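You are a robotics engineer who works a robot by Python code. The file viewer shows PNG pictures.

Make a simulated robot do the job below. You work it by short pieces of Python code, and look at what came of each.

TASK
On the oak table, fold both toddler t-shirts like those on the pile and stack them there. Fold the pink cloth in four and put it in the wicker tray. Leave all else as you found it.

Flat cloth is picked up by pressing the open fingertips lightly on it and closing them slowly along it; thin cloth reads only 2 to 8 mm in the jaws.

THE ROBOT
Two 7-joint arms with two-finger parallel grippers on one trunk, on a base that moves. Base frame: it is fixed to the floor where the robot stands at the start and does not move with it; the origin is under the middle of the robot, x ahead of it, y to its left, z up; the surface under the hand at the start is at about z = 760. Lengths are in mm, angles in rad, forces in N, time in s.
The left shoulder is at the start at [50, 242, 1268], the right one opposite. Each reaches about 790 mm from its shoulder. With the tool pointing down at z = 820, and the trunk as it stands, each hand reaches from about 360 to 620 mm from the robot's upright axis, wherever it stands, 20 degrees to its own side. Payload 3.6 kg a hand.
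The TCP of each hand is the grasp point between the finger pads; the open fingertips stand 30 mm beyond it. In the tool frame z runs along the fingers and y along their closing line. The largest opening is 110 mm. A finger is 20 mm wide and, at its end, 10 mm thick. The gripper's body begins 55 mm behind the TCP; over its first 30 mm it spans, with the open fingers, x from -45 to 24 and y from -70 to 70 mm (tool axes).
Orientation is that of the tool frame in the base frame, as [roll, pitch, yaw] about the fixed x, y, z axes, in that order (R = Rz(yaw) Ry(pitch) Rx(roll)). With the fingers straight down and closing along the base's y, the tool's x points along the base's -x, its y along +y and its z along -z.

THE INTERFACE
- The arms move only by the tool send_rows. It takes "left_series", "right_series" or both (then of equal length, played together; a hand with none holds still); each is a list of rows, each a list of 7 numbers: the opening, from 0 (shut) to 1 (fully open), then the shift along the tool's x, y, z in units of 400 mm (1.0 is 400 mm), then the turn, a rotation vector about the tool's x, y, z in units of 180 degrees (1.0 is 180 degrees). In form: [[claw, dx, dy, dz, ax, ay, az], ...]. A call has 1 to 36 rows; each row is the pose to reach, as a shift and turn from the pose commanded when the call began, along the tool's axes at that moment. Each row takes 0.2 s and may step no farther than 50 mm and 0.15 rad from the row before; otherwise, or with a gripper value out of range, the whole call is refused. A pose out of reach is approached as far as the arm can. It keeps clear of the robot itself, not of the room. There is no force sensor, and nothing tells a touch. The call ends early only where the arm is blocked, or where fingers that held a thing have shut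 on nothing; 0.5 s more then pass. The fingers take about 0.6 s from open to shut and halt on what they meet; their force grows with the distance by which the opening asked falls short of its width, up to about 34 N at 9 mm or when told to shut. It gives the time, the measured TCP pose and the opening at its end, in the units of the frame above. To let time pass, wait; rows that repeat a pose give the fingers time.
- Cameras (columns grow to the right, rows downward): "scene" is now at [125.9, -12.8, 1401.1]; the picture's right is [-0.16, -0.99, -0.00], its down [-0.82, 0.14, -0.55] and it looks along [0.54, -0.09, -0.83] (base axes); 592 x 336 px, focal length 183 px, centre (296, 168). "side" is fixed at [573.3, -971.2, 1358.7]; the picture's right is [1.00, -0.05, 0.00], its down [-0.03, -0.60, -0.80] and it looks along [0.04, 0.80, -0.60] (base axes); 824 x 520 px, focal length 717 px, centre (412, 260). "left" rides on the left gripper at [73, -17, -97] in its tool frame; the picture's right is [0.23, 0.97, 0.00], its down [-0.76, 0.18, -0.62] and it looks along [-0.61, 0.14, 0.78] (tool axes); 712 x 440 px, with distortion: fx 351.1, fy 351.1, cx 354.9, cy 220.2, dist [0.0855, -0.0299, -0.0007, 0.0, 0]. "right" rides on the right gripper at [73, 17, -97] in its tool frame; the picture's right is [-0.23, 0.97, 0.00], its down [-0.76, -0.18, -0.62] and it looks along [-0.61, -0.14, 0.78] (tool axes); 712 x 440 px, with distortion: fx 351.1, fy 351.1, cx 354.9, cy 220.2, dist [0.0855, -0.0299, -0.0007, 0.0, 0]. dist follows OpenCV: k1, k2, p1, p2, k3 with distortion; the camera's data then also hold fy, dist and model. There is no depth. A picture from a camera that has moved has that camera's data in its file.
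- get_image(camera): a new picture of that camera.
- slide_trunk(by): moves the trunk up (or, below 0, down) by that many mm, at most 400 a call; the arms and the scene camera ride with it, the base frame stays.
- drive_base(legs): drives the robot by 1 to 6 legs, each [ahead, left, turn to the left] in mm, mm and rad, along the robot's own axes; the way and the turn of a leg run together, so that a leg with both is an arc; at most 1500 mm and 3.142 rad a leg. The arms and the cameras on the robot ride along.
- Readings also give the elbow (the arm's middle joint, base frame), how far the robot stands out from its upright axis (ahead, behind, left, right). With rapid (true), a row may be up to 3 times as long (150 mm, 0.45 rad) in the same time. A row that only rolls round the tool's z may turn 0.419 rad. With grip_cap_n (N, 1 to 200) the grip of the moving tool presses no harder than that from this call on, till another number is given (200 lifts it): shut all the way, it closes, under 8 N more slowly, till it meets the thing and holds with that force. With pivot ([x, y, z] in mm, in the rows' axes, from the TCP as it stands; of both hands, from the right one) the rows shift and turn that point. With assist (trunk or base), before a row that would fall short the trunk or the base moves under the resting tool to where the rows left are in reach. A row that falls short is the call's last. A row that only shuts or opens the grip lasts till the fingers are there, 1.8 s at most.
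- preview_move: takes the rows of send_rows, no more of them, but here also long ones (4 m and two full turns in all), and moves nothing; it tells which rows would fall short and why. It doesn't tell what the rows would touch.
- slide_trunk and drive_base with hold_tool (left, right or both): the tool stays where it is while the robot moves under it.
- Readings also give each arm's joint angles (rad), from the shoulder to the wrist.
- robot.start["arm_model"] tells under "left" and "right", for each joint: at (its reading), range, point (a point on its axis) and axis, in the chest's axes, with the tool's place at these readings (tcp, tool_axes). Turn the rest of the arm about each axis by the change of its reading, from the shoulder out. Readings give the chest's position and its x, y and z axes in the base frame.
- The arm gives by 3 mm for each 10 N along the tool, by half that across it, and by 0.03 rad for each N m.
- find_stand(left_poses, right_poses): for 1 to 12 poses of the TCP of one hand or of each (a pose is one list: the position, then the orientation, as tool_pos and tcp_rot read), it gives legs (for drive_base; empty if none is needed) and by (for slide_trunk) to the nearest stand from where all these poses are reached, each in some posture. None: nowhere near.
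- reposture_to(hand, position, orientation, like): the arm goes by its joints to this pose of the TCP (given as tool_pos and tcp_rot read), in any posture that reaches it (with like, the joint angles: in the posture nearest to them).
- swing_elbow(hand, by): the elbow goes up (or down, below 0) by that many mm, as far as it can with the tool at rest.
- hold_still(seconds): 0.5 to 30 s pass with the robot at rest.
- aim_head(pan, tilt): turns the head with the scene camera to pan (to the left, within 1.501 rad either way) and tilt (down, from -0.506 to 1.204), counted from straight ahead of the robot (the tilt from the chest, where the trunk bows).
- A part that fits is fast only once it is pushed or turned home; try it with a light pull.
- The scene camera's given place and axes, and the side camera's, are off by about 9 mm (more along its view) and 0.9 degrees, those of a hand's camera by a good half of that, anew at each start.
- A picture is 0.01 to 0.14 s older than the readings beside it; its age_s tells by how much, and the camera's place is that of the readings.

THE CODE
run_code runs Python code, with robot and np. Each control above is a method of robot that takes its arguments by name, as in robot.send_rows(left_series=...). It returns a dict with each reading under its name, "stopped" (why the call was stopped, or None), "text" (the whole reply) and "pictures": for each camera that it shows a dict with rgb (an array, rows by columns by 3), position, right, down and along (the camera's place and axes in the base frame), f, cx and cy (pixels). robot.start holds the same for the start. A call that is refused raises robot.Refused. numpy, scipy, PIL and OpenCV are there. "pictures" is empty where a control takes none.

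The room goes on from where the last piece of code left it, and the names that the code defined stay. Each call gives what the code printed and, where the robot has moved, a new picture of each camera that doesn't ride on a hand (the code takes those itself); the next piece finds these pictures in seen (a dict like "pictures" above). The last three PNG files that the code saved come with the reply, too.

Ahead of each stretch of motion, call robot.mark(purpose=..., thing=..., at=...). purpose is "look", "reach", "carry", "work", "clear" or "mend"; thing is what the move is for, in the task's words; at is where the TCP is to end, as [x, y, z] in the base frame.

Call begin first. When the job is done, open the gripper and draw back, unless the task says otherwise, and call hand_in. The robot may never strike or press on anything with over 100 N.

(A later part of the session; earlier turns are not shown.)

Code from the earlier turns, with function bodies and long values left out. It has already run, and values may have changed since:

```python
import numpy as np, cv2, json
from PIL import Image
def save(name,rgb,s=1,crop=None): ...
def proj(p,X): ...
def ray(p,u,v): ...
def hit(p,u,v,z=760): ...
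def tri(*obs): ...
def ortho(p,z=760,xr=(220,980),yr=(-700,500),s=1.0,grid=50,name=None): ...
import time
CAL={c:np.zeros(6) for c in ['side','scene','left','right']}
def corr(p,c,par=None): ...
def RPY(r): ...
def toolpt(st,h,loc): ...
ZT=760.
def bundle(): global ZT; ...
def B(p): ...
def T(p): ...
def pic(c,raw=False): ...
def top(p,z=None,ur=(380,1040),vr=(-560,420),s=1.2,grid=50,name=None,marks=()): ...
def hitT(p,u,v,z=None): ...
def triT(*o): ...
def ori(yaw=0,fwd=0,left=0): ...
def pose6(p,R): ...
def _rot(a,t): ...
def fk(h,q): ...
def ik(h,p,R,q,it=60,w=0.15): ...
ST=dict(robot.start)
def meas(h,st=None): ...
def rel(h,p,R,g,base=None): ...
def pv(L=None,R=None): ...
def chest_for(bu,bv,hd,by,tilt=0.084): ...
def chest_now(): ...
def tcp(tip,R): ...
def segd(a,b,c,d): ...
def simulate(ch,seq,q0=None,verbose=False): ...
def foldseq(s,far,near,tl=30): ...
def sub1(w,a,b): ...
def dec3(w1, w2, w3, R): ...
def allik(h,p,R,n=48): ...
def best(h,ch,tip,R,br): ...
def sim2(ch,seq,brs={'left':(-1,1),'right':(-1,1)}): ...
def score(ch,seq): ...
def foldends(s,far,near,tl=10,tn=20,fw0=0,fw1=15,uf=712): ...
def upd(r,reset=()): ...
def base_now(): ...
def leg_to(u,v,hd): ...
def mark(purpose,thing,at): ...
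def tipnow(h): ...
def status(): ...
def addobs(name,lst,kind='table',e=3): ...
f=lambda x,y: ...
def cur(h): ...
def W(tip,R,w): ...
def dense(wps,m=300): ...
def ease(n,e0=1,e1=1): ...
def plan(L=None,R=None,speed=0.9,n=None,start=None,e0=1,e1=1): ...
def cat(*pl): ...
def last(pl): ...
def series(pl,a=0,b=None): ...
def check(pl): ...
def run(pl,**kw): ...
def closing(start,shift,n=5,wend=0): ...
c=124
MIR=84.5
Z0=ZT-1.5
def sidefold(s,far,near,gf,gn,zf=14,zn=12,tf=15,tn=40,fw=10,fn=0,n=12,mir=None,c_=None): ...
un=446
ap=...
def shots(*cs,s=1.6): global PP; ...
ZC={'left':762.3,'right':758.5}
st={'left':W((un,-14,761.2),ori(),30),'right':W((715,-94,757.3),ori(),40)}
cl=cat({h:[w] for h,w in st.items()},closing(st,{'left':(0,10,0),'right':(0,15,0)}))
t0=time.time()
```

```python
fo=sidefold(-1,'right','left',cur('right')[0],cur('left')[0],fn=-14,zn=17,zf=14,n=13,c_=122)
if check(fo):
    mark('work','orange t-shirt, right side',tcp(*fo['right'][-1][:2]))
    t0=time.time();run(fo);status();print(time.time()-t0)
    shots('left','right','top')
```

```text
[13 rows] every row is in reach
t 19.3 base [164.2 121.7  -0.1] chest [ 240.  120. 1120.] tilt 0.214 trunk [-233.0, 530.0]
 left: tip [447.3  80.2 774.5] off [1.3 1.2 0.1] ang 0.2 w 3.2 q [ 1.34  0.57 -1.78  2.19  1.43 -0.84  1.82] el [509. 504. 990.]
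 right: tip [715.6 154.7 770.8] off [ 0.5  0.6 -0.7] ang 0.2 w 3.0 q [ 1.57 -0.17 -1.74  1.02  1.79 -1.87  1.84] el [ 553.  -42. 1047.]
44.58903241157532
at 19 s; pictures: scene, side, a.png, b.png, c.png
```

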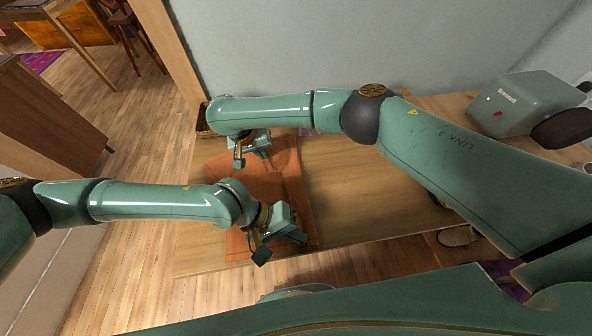

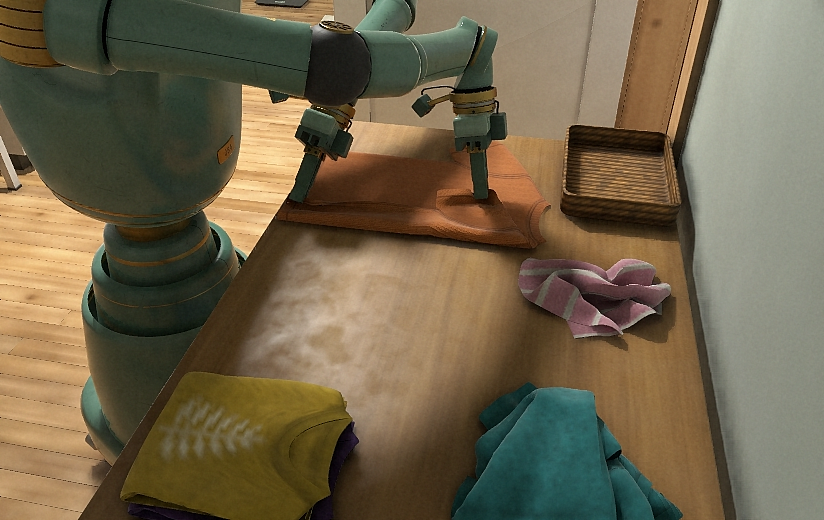

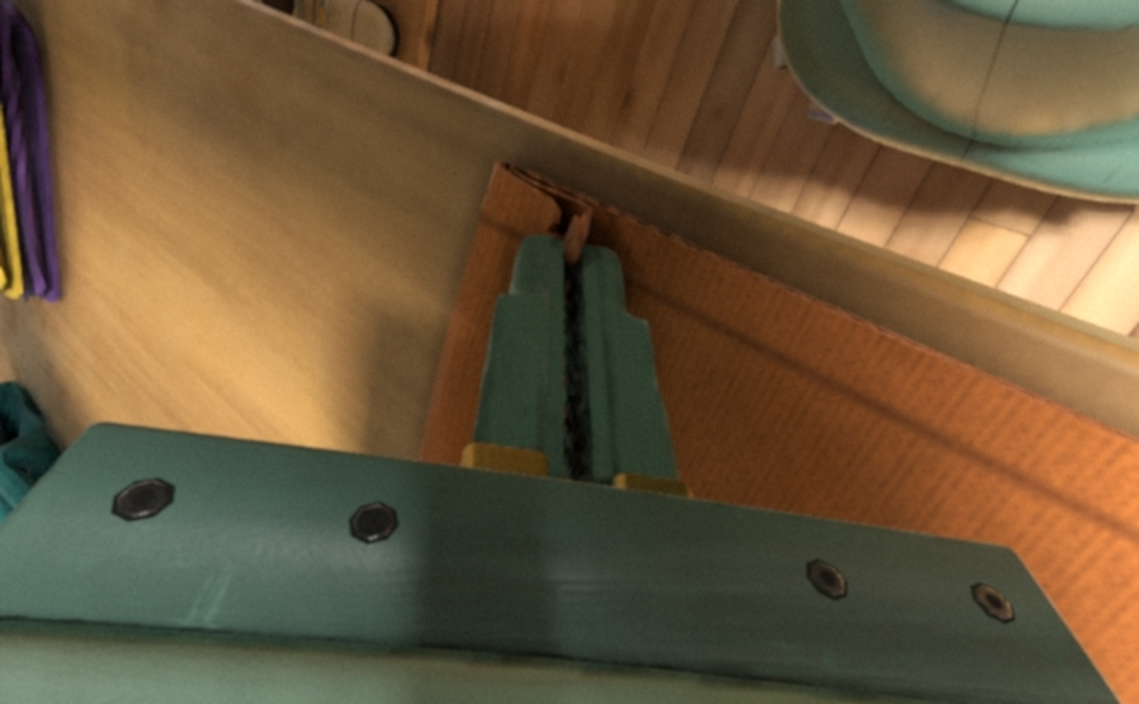

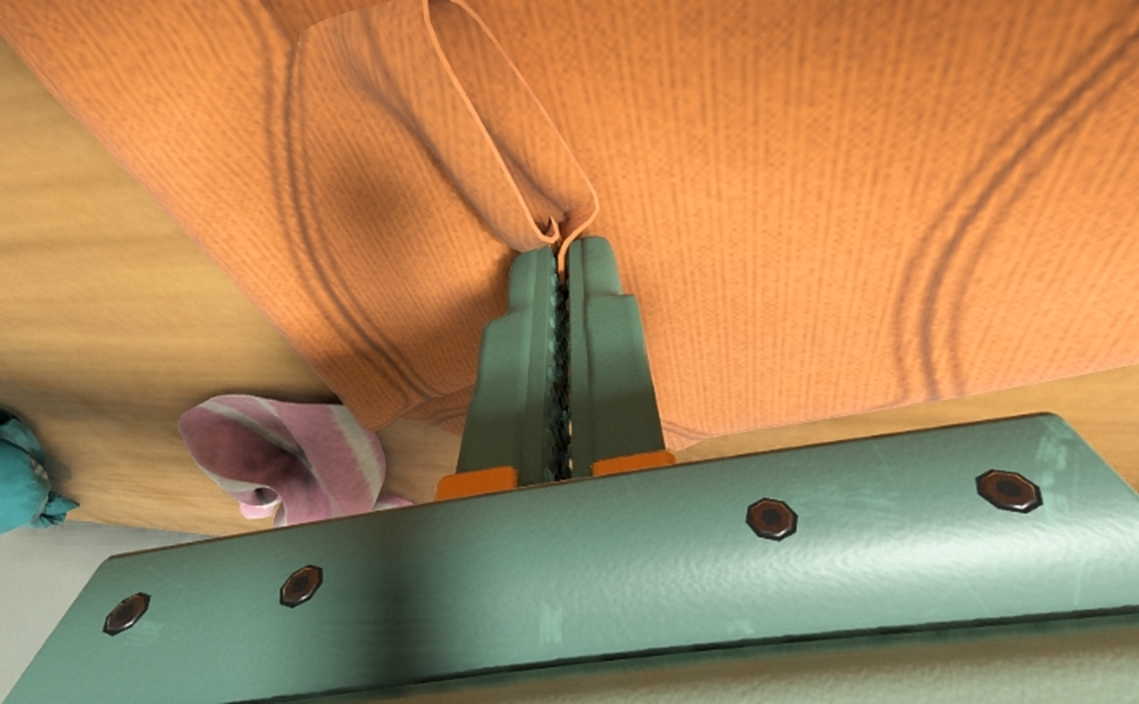

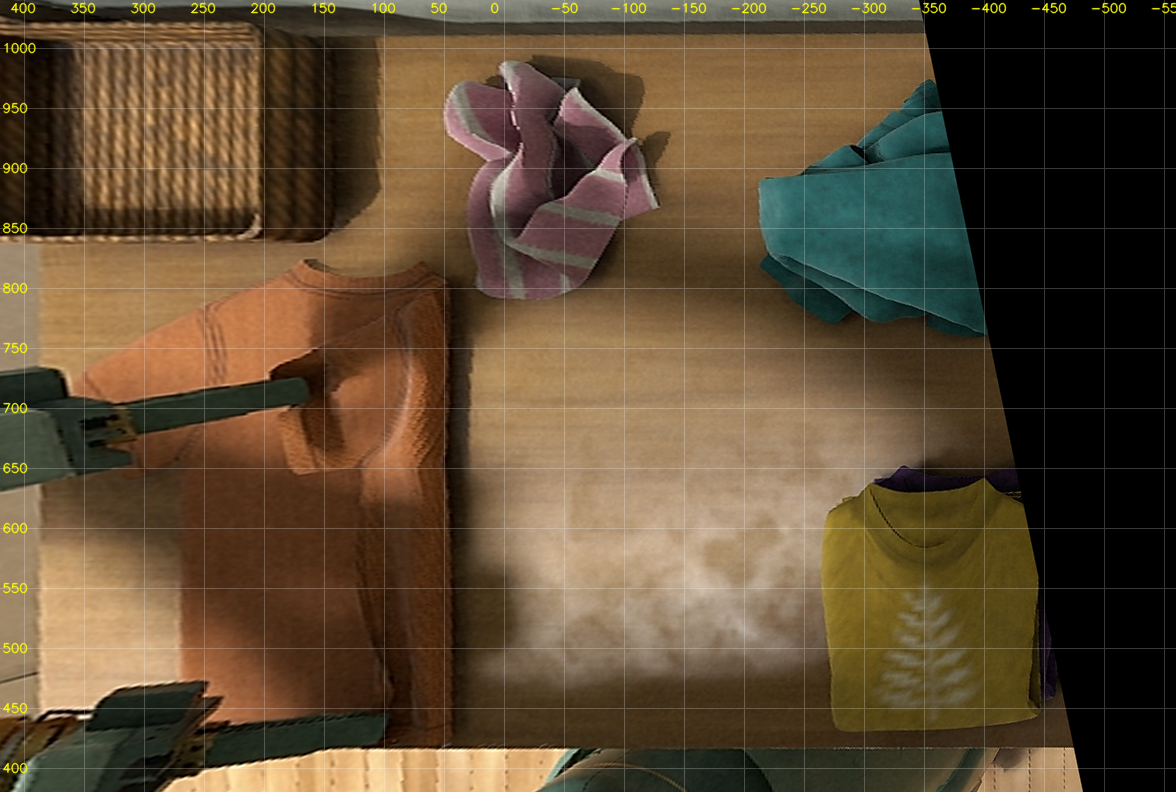

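```python
tl,Rl,_=cur('left');tr,Rr,_=cur('right')
rel1={'left':[W(tl+[0,3,4],Rl,14),W(tl+[0,7,8],Rl,26),W(tl+[0,12,11],Rl,30)],'right':[W(tr+[0,3,2],Rr,14),W(tr+[0,7,4],Rr,28),W(tr+[0,12,6],Rr,34)]}
up=plan(L=[W(tl+[3,45,45],ori(0,-14,-32),32)],R=[W(tr+[0,35,45],ori(0,8,-8),36)],start=last(rel1),speed=0.6,e1=0)
tr_=plan(L=[W((520,260,850),ori(0,-8,-10),38),W((660,335,840),ori(),40),W((712,338,800),ori(),40)],
         R=[W((620,130,850),ori(0,0,0),34),W((490,170,840),ori(0,-8,0),30),W((450,250,800),ori(0,0,0),30)],start=last(up),e0=0)
pl=cat(rel1,up,tr_)
Z0L=ZC['left']-1.5;Z0R=ZC['right']-1.5
ap=plan(L=[W((715,338,Z0L),ori(),40)],R=[W((446,255,Z0R),ori(),30)],start=last(pl),speed=0.5)
cl=closing(last(ap),{'left':(0,-15,0),'right':(0,-10,0)})
fo=sidefold(1,'left','right',cl['left'][-1][0],cl['right'][-1][0],fn=-14,zn=14,zf=20,n=13,c_=118)
check(pl);check(cat(pl,ap,cl,fo))
```

```text
[15 rows] every row is in reach
[36 rows] every row is in reach
at 19 s; pictures: scene, side
```

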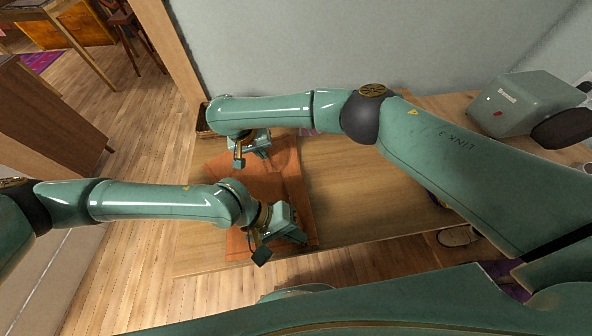

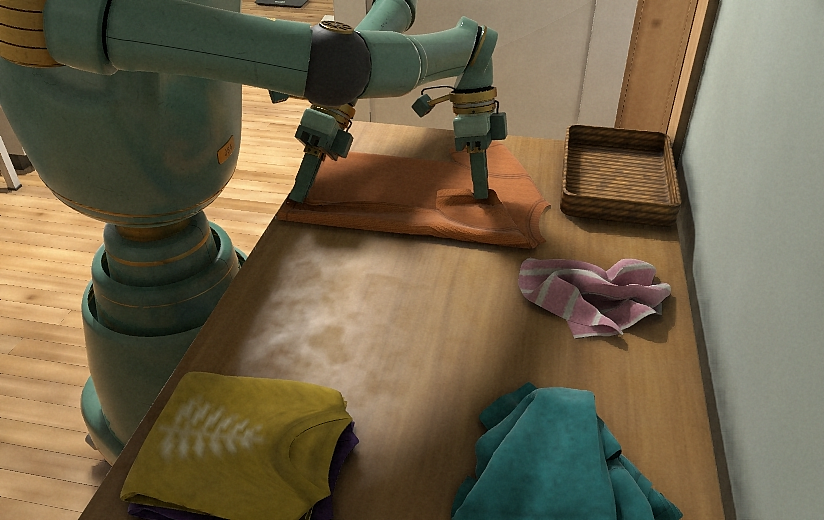

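```python
mark('clear','orange t-shirt',tcp(*up['right'][-1][:2]))
ok=run(cat(rel1,up))
PA={c:pic(c) for c in CAL}
if ok:
    mark('reach','orange t-shirt, left sleeve and hem corner',(715,338,790))
    run(tr_)
status();shots('left','right'); top(PA['side'],ur=(400,860),vr=(-50,400),s=2,name='c.png');
```

```text
t 24.1 base [164.2 121.7  -0.1] chest [ 240.  120. 1120.] tilt 0.215 trunk [-233.0, 530.0]
 left: tip [712.4 338.7 799. ] off [ 0.6  0.7 -1. ] ang 0.4 w 40.3 q [ 1.77  0.69 -1.86  1.58  2.   -1.52  1.35] el [ 520.  537. 1104.]
 right: tip [450.  250.4 799.4] off [ 0.1  0.4 -0.6] ang 0.3 w 31.2 q [ 1.61 -0.25 -1.77  1.75  1.92 -1.75  2.56] el [ 549.  -19. 1059.]
at 24 s; pictures: scene, side, a.png, b.png, c.png
```

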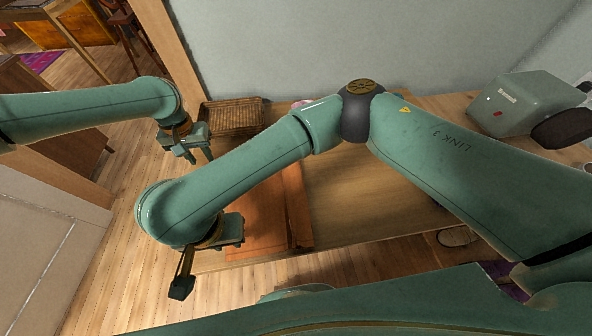

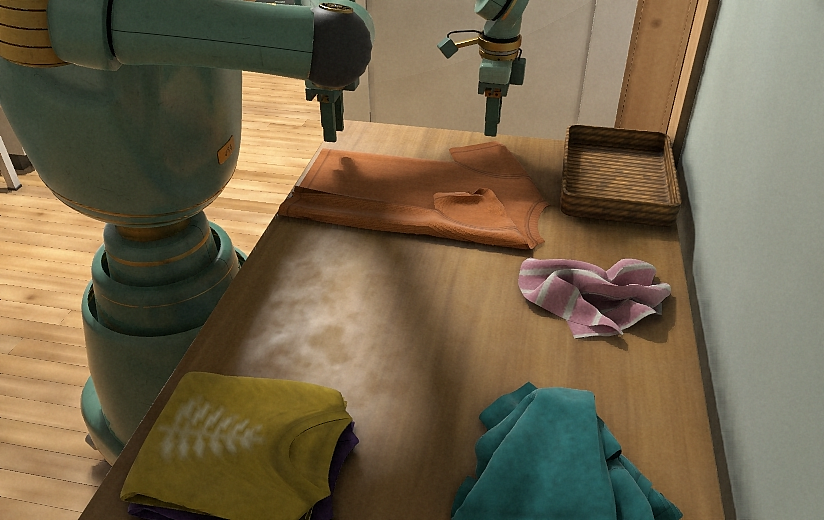

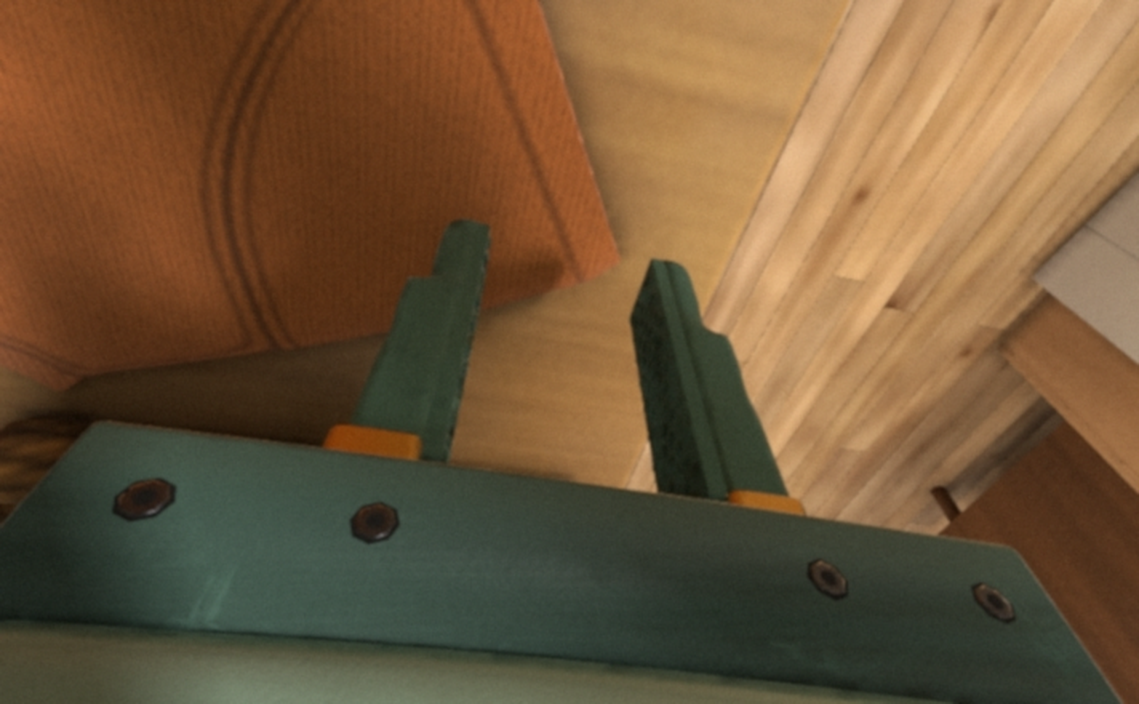

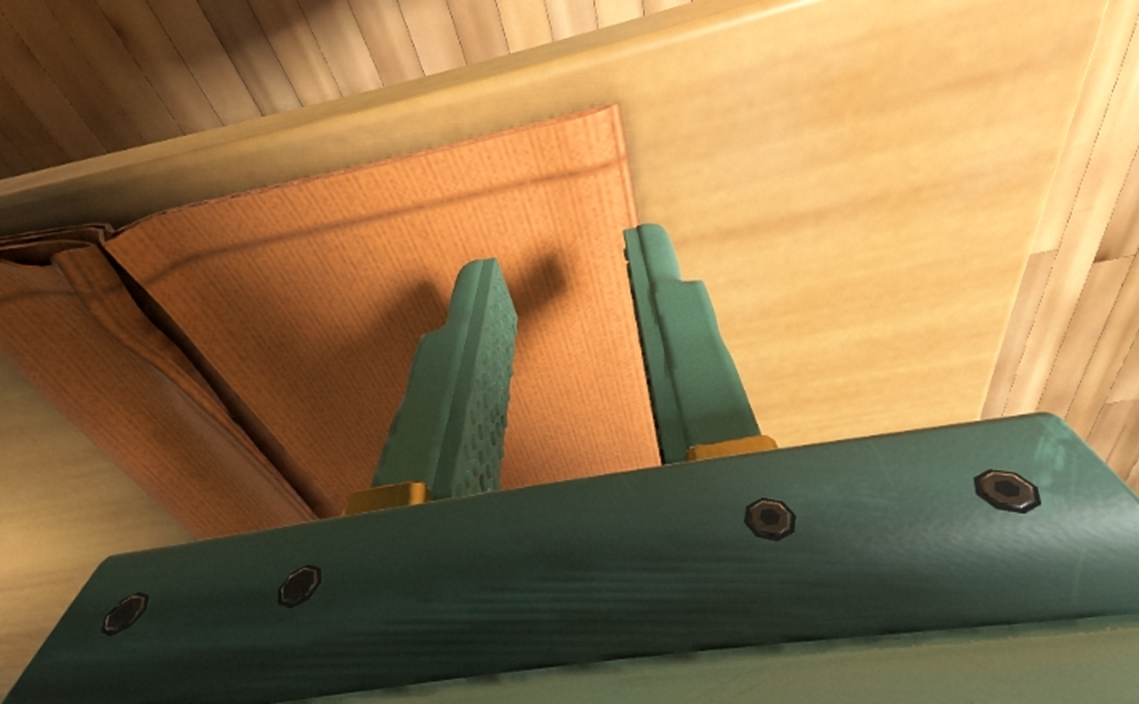

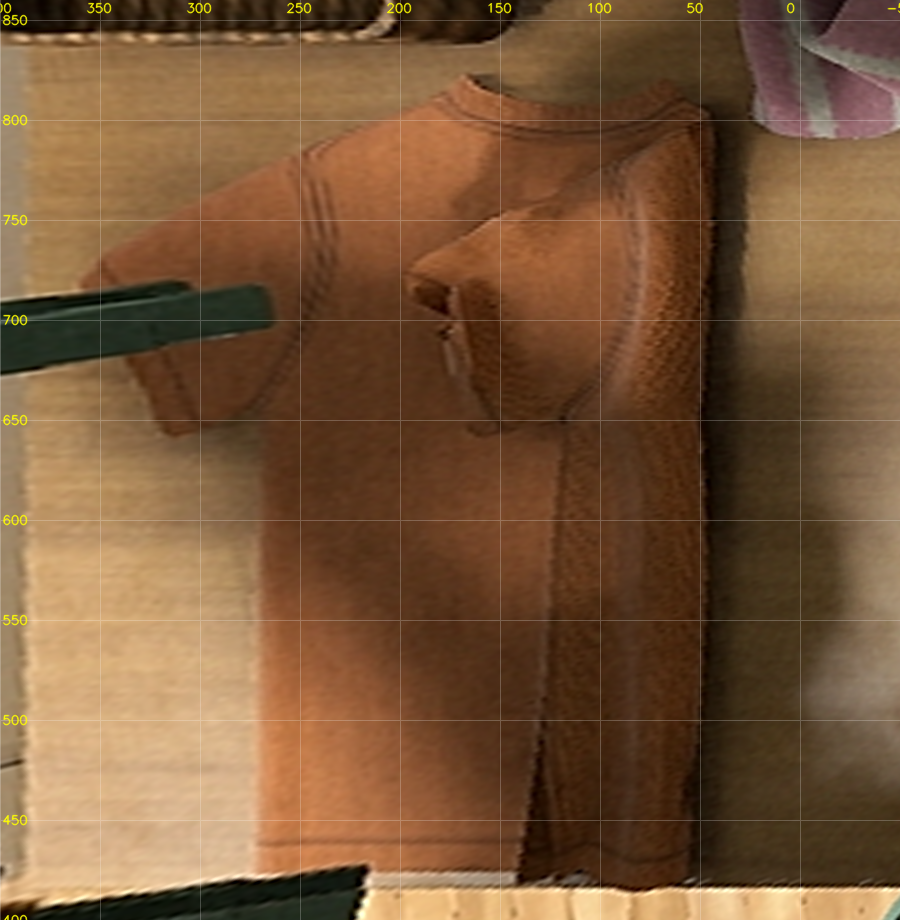

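```python
print(hitT(PP['right'],619/1.6,103/1.6,760),hitT(PP['right'],660/1.6,460/1.6,760),hitT(PP['left'],620/1.6,262/1.6,763),hitT(PP['left'],560/1.6,70/1.6,763))
top(PP['right'],z=762,ur=(390,600),vr=(40,330),s=3.5,grid=20,name='a.png')
save('b.png',PP['side']['rgb'],4,(260,130,570,270))
```

```text
[425.02433713 270.36788089 760.        ] [579.20624116 262.31881963 760.        ] [724.41978002 359.48800721 763.        ] [673.2028269  327.70357444 763.        ]
at 24 s; pictures: a.png, b.png
```

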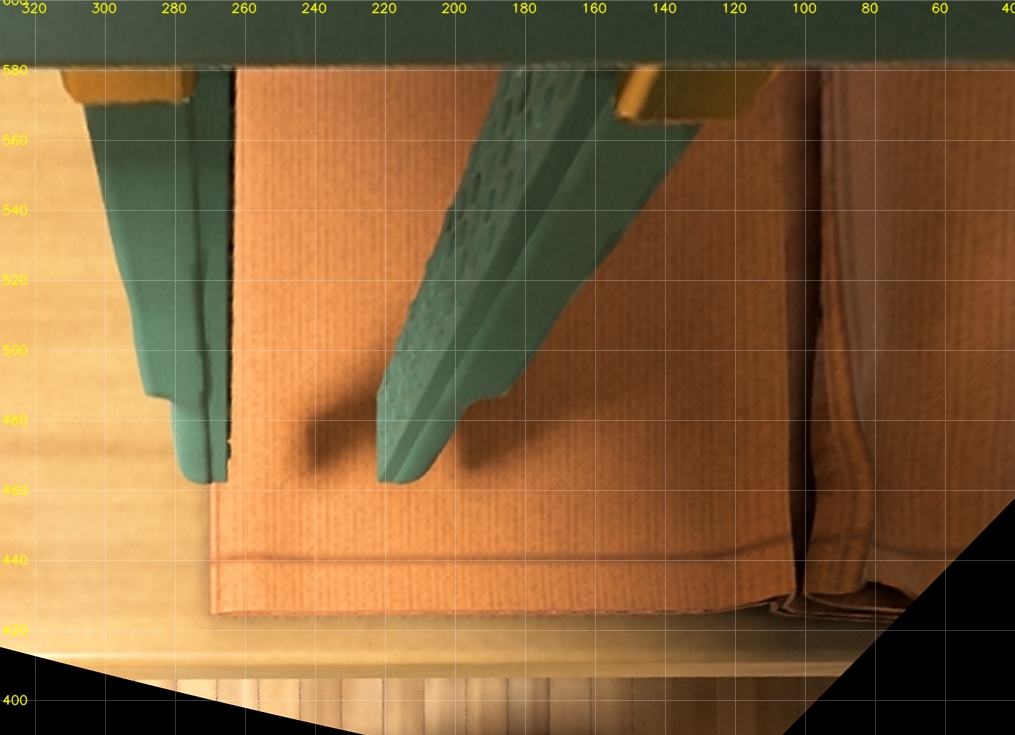

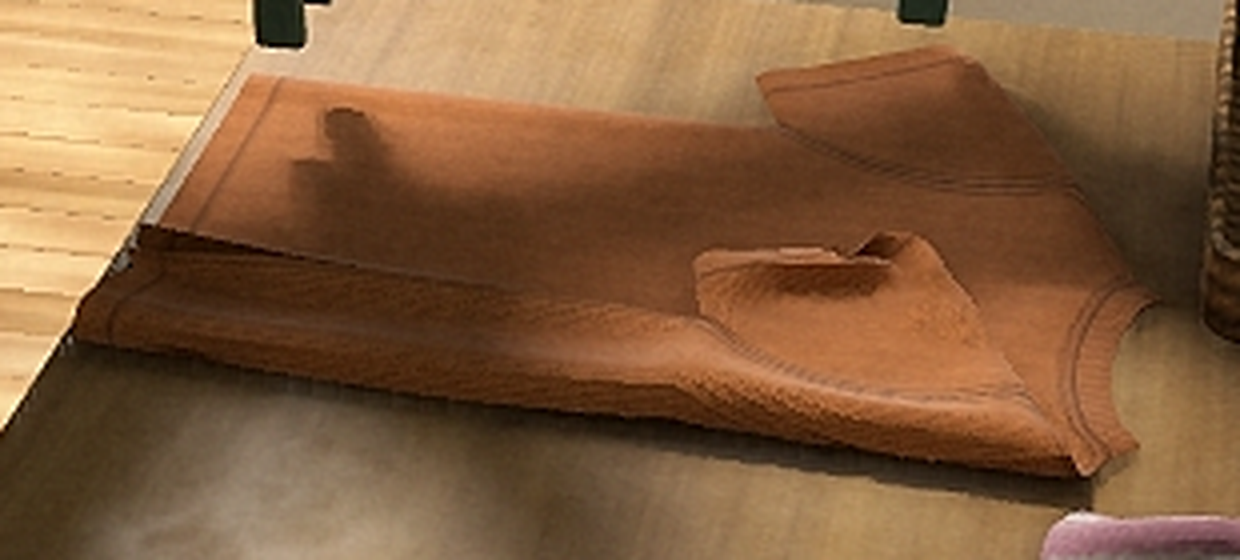

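```python
ap=plan(L=[W((713,342,780),ori(),40),W((713,342,759.5),ori(),40)],R=[W((446,258.5,778),ori(),30),W((446,258.5,757.5),ori(),30)],speed=0.4)
run(ap);status()
```

```text
t 25.4 base [164.2 121.7  -0.1] chest [ 239.  120. 1120.] tilt 0.213 trunk [-233.0, 530.0]
 left: tip [713.1 342.5 763.2] off [0.1 0.6 3.7] ang 0.3 w 40.1 q [ 1.69  0.67 -1.86  1.53  1.93 -1.45  1.3 ] el [ 520.  533. 1083.]
 right: tip [446.4 259.4 760.3] off [0.4 1.  2.8] ang 0.3 w 31.0 q [ 1.52 -0.28 -1.83  1.67  1.82 -1.7   2.51] el [ 538.  -10. 1033.]
at 25 s; pictures: scene, side
```

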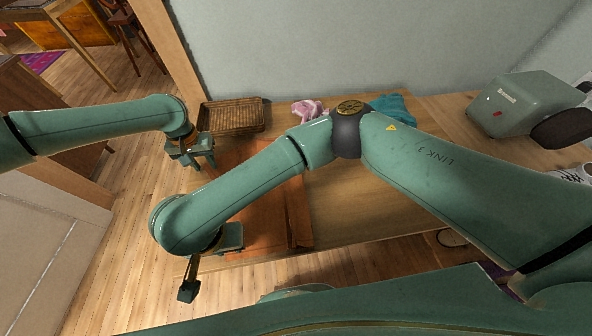

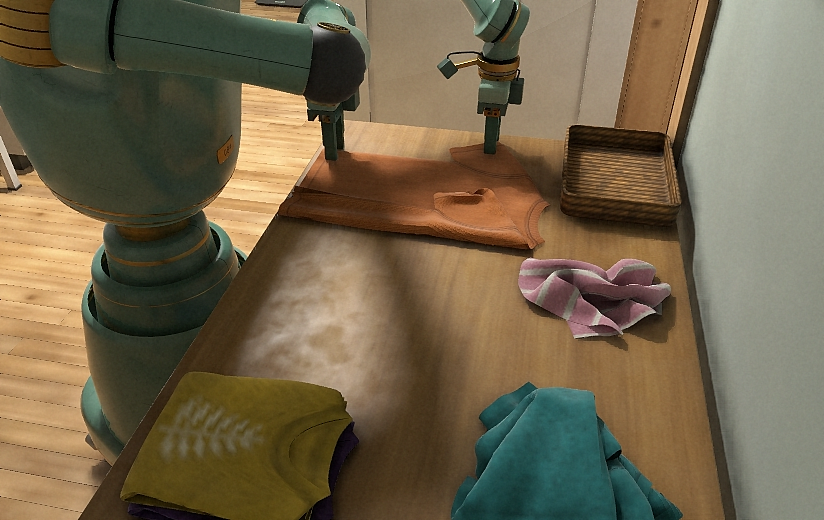

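```python
def pinch(shift,press=1.3,n=5):
    st={}
    for h in shift:
        t,R,w=cur(h); t=t.copy(); t[2]=max(t[2],tipnow(h)[2]-press); st[h]=(t,R,w)
    run(closing(st,shift,n)); print({h:ST[h+'_grip_width'] for h in shift})
    return all(ST[h+'_grip_width']>1.5 for h in shift)
ok=pinch({'left':(0,-17,0),'right':(0,-12,0)})
shots('left','right')
if ok:
    fo=sidefold(1,'left','right',cur('left')[0],cur('right')[0],fn=-14,zn=21,zf=27,tf=22,n=13,c_=119)
    if check(fo):
        mark('work','orange t-shirt, left side',tcp(*fo['left'][-1][:2]))
        run(fo);status();shots('left','right','top')
```

```text
{'left': 2.5, 'right': 2.7}
[13 rows] every row is in reach
t 30.4 base [164.2 121.7  -0.1] chest [ 240.  120. 1120.] tilt 0.214 trunk [-233.0, 530.0]
 left: tip [713.5  82.1 784.3] off [ 0.7  0.2 -0.1] ang 0.3 w 2.5 q [ 1.73 -0.31 -2.03  0.89  2.08 -1.8   1.81] el [ 547.  240. 1086.]
 right: tip [446.3 160.7 778.1] off [ 0.4  0.3 -0.3] ang 0.3 w 2.7 q [ 1.08  0.57 -1.49  2.19  1.5  -1.13  1.79] el [ 469. -267.  937.]
at 30 s; pictures: scene, side, a.png, b.png, c.png
```

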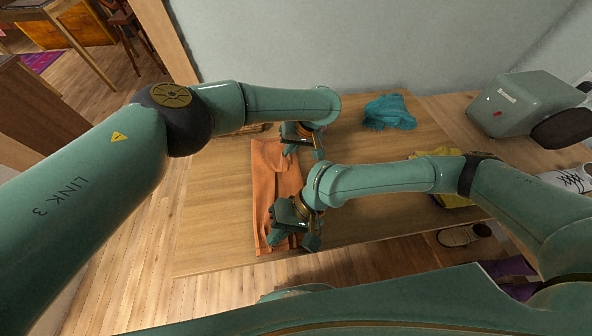

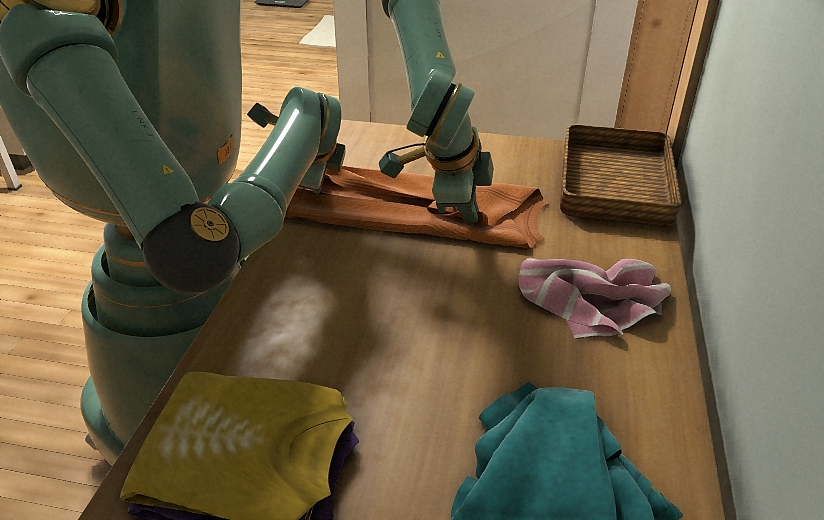

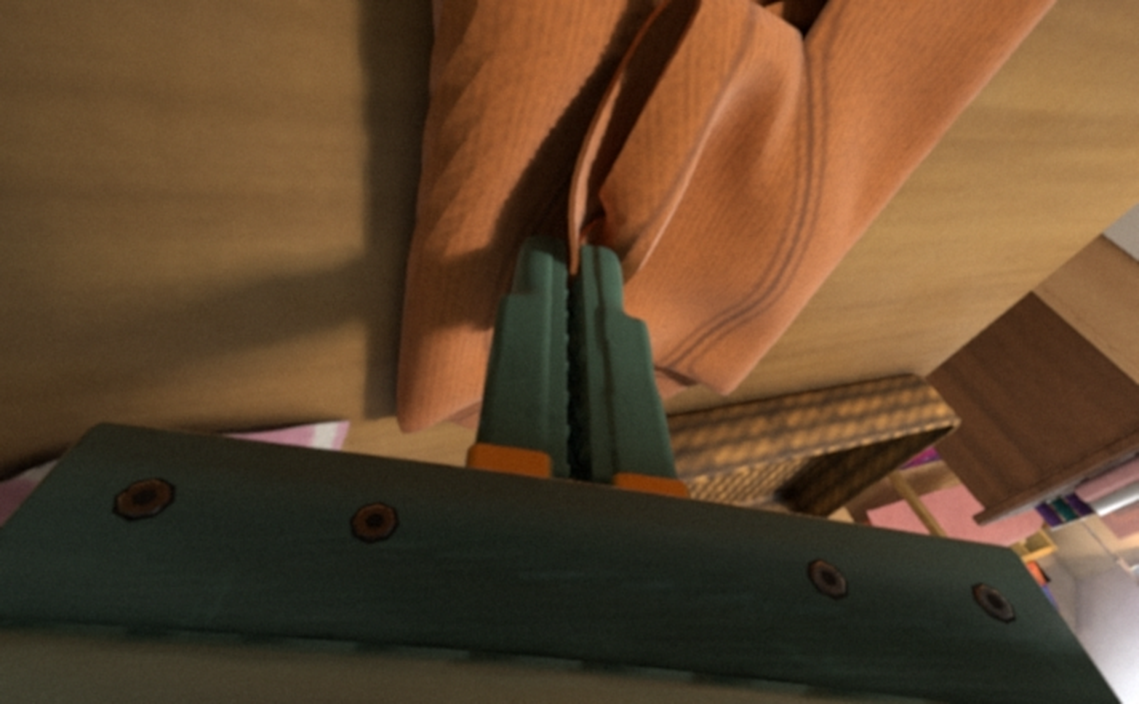

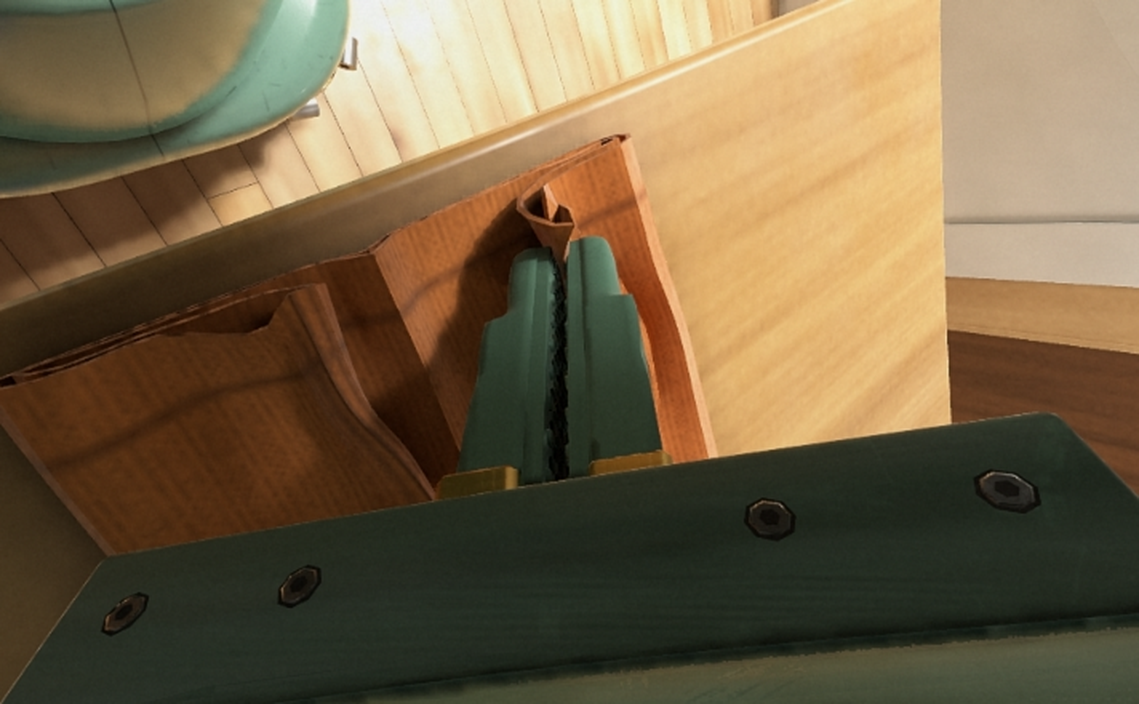

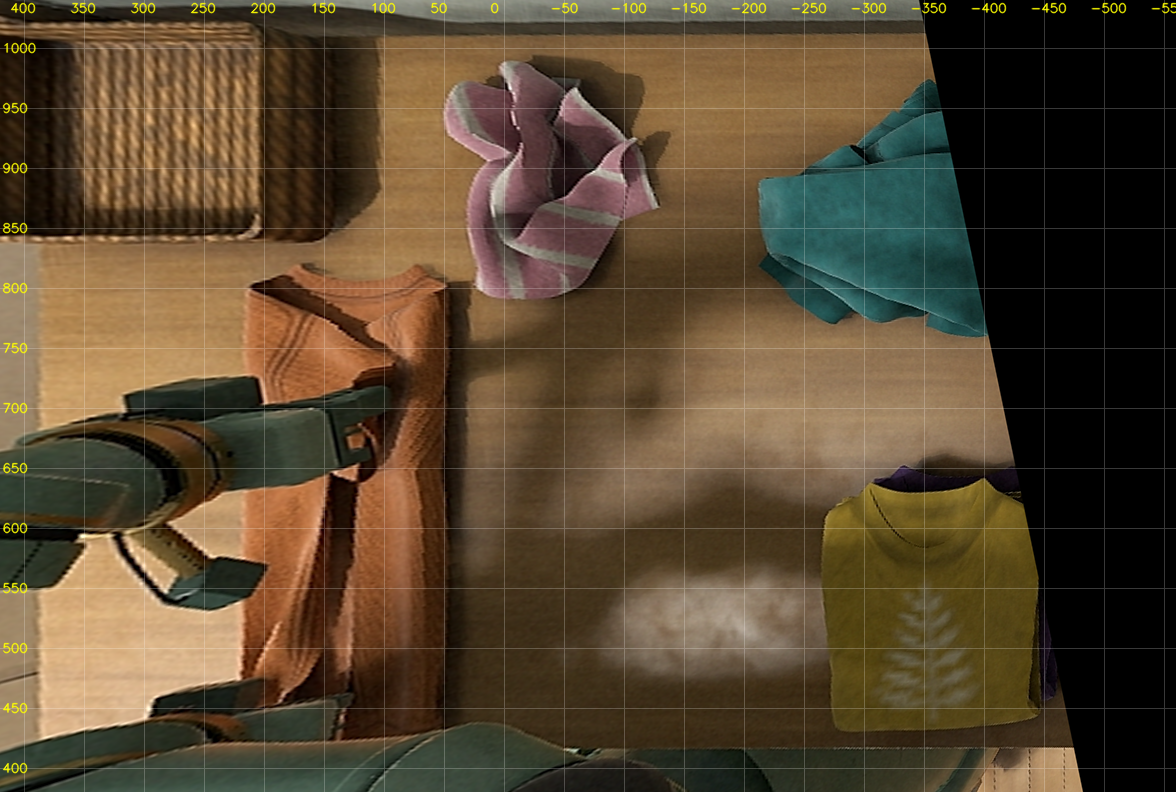

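```python
tl,Rl,_=cur('left');tr,Rr,_=cur('right')
rel1={'right':[W(tr+[0,-3,2],Rr,14),W(tr+[0,-7,5],Rr,24),W(tr+[0,-14,7],Rr,28)],'left':[W(tl+[0,-3,2],Rl,14),W(tl+[0,-8,4],Rl,28),W(tl+[0,-16,6],Rl,34)]}
up=plan(R=[W(tr+[3,-50,40],ori(0,-14,32),30)],L=[W(tl+[0,-40,45],ori(0,8,12),36)],start=last(rel1),speed=0.6,e1=0)
LN=10
def hemposes(vl,vr,u=436,z=800,w=32,ln=LN): return W((u,vl,z),ori(-90,0,-ln),w),W((u,vr,z),ori(90,0,ln),w)
hl,hr=hemposes(183,66)
tr_=plan(L=[W((640,170,850),ori(-35,0,-5),34),W((500,200,835),ori(-75,0,-LN),32),hl],R=[W((465,70,840),ori(35,-8,18),32),W((450,55,825),ori(75,0,LN),32),hr],start=last(up),e0=0,speed=0.95)
pl=cat(rel1,up,tr_); check(pl)
def halffold(gl,gr,uend,zend,yl=-90,yr=90,tilt=12,ln=LN,n=16,k=0.8):
    out={'left':[],'right':[]}
    for t in ease(n):
        a=np.pi*t
        for h,g,y,s in(('left',gl,yl,-1),('right',gr,yr,1)):
            r=(uend-g[0])/2
            out[h].append((np.array([g[0]+r*(1-np.cos(a)),g[1],g[2]+(zend[h]-g[2])*t+abs(r)*k*np.sin(a)]),ori(y,-np.sign(r)*tilt*t,s*ln),0.))
    return out
for ln in (10,14):
  for tilt in (0,10,18):
    hl,hr=hemposes(183,66,ln=ln);gl,gr=hemposes(183,66,448,762,0,ln)
    hf=halffold(gl[0],gr[0],780,{'left':790,'right':788},tilt=tilt,ln=ln)
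    print(ln,tilt,end=' ');check(cat({h:v[::3] for h,v in pl.items()},{'left':[hl,gl],'right':[hr,gr]},hf))
```

```text
[18 rows] every row is in reach
10 0 [24 rows] every row is in reach
10 10 [24 rows] every row is in reach
10 18 [24 rows] left hand would fall short: row 23, 24 (row 23: the arm is stretched; short by 16.0 mm and 0.017 rad; the last pose is in reach with the trunk moved by -150.0 mm; with assist the robot looks for a place from which the rows are in reach)
right hand would fall short: row 23, 24 (row 23: the arm is stretched; short by 22.0 mm and 0.017 rad; the last pose is in reach with the trunk moved by -150.0 mm; with assist the robot looks for a place from which the rows are in reach)
14 0 [24 rows] left hand would fall short: row 7 (row 7: joint 4 at its end (1 is at the shoulder); short by 7.0 mm and 0.017 rad; another posture of the arm reaches the last pose; with assist the robot looks for a place from which the rows are in reach)
14 10 [24 rows] left hand would fall short: row 7 (row 7: joint 4 at its end (1 is at the shoulder); short by 7.0 mm and 0.017 rad; another posture of the arm reaches the last pose; with assist the robot looks for a place from which the rows are in reach)
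14 18 [24 rows] left hand would fall short: row 7, 23, 24 (row 7: joint 4 at its end (1 is at the shoulder); short by 7.0 mm and 0.017 rad; the last pose is in reach with the trunk moved by -100.0 mm; with assist the robot looks for a place from which the rows are in reach)
right hand would fall short: row 23, 24 (row 23: the arm is stretched; short by 17.0 mm and 0.017 rad; the last pose is in reach with the trunk moved by -150.0 mm; with assist the robot looks for a place from which the rows are in reach)
at 30 s; pictures: scene, side
```

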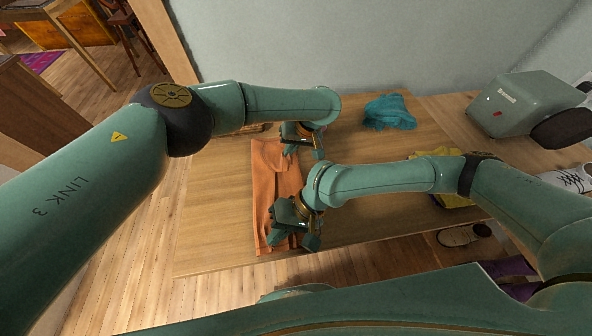

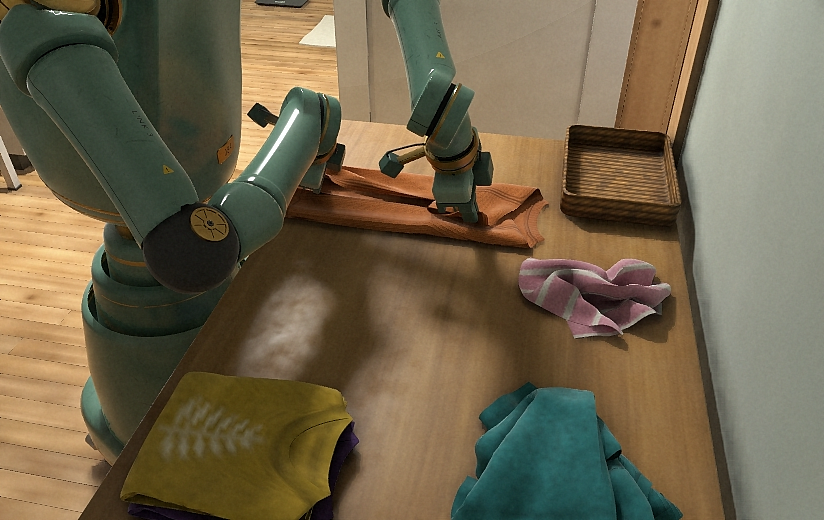

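```python
mark('clear','orange t-shirt',tcp(*up['left'][-1][:2]))
ok=run(cat(rel1,up))
PA={c:pic(c) for c in CAL}
if ok:
    mark('reach','orange t-shirt, hem',(436,183,792))
    run(tr_)
status();shots('left','right'); save('c.png',PP['side']['rgb'],4,(260,130,570,270))
```

```text
t 35.3 base [164.2 121.7  -0.1] chest [ 240.  120. 1120.] tilt 0.215 trunk [-233.0, 530.0]
 left: tip [436.3 183.1 800.6] off [0.4 0.2 0.6] ang 0.1 w 31.4 q [ 1.54  0.53 -1.81  2.5   1.58 -1.64  0.95] el [ 534.  493. 1041.]
 right: tip [436.6  66.  798.9] off [ 0.6 -0.1 -1.1] ang 0.2 w 30.6 q [ 1.38  0.51 -1.66  2.48  1.63 -1.82  0.95] el [ 519. -250. 1000.]
at 35 s; pictures: scene, side, a.png, b.png, c.png
```

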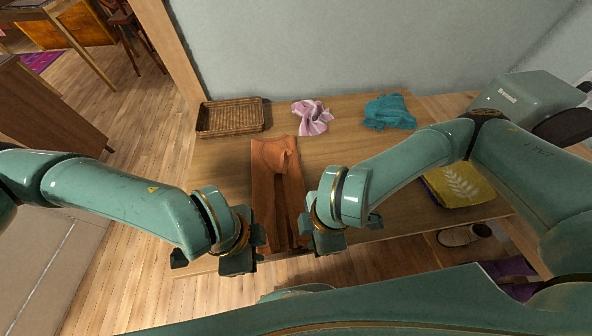

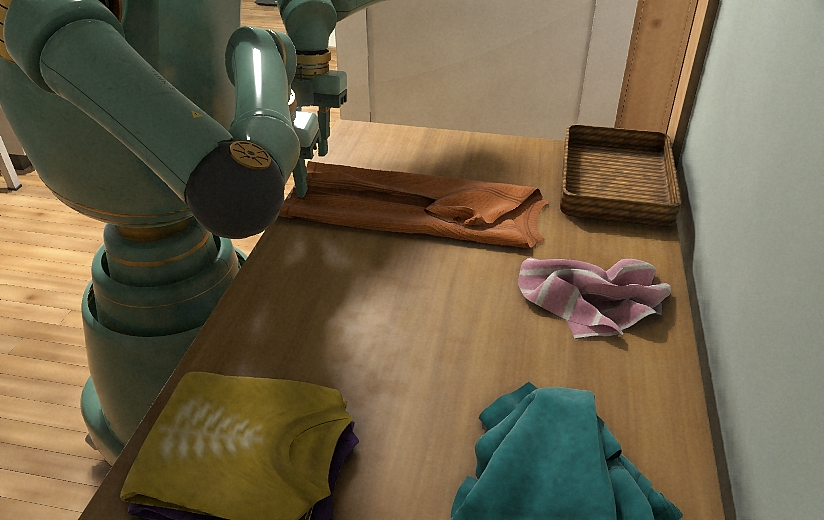

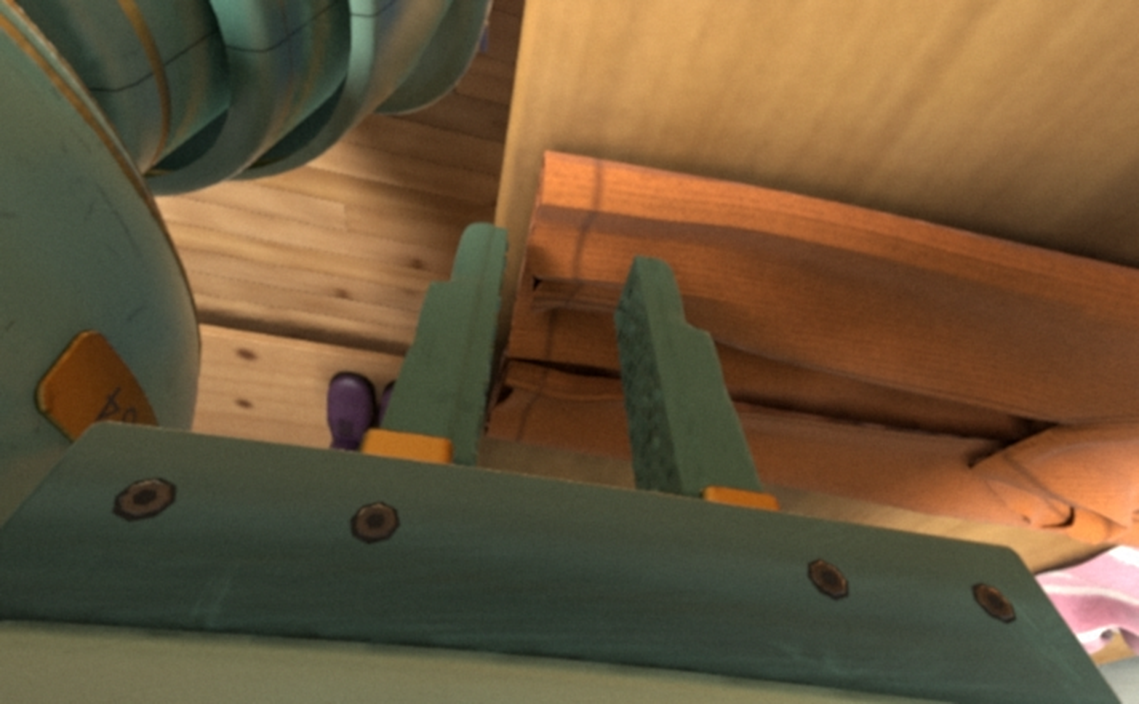

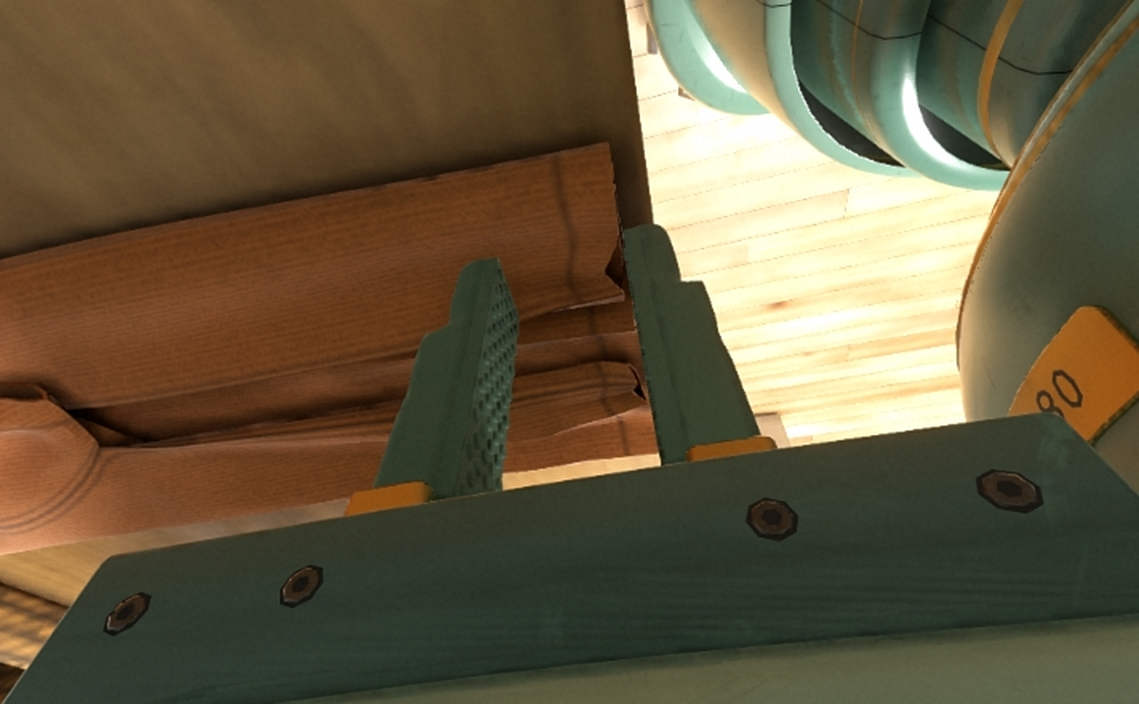

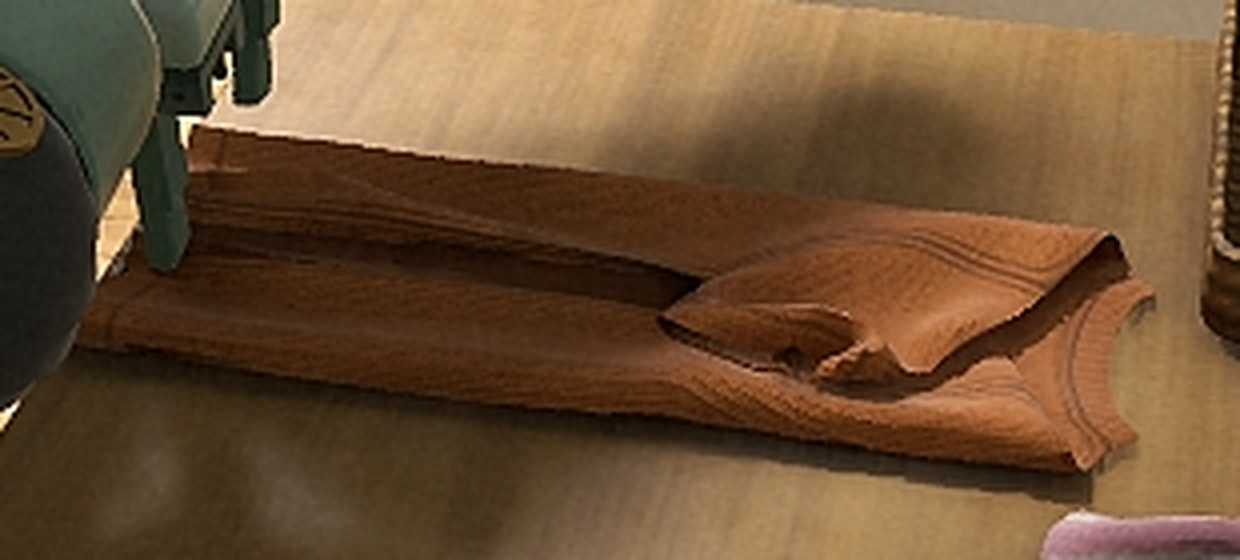

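```python
print(hitT(PP['left'],546/1.6,152/1.6,766),hitT(PP['right'],609/1.6,143/1.6,763))
a=top(PP['left'],z=766,ur=(390,700),vr=(20,240),s=2.5,grid=20);b=top(PP['right'],z=763,ur=(390,700),vr=(20,240),s=2.5,grid=20)
Image.fromarray(np.hstack([a,b])).save('a.png')
a=top(PP['scene'],z=765,ur=(400,860),vr=(0,260),s=2);b=top(PP['side'],z=765,ur=(400,860),vr=(0,260),s=2)
Image.fromarray(np.hstack([a,b])).save('b.png')
```

```text
[425.60379545 196.22272835 766.        ] [421.36423633  55.18918318 763.        ]
at 35 s; pictures: a.png, b.png
```

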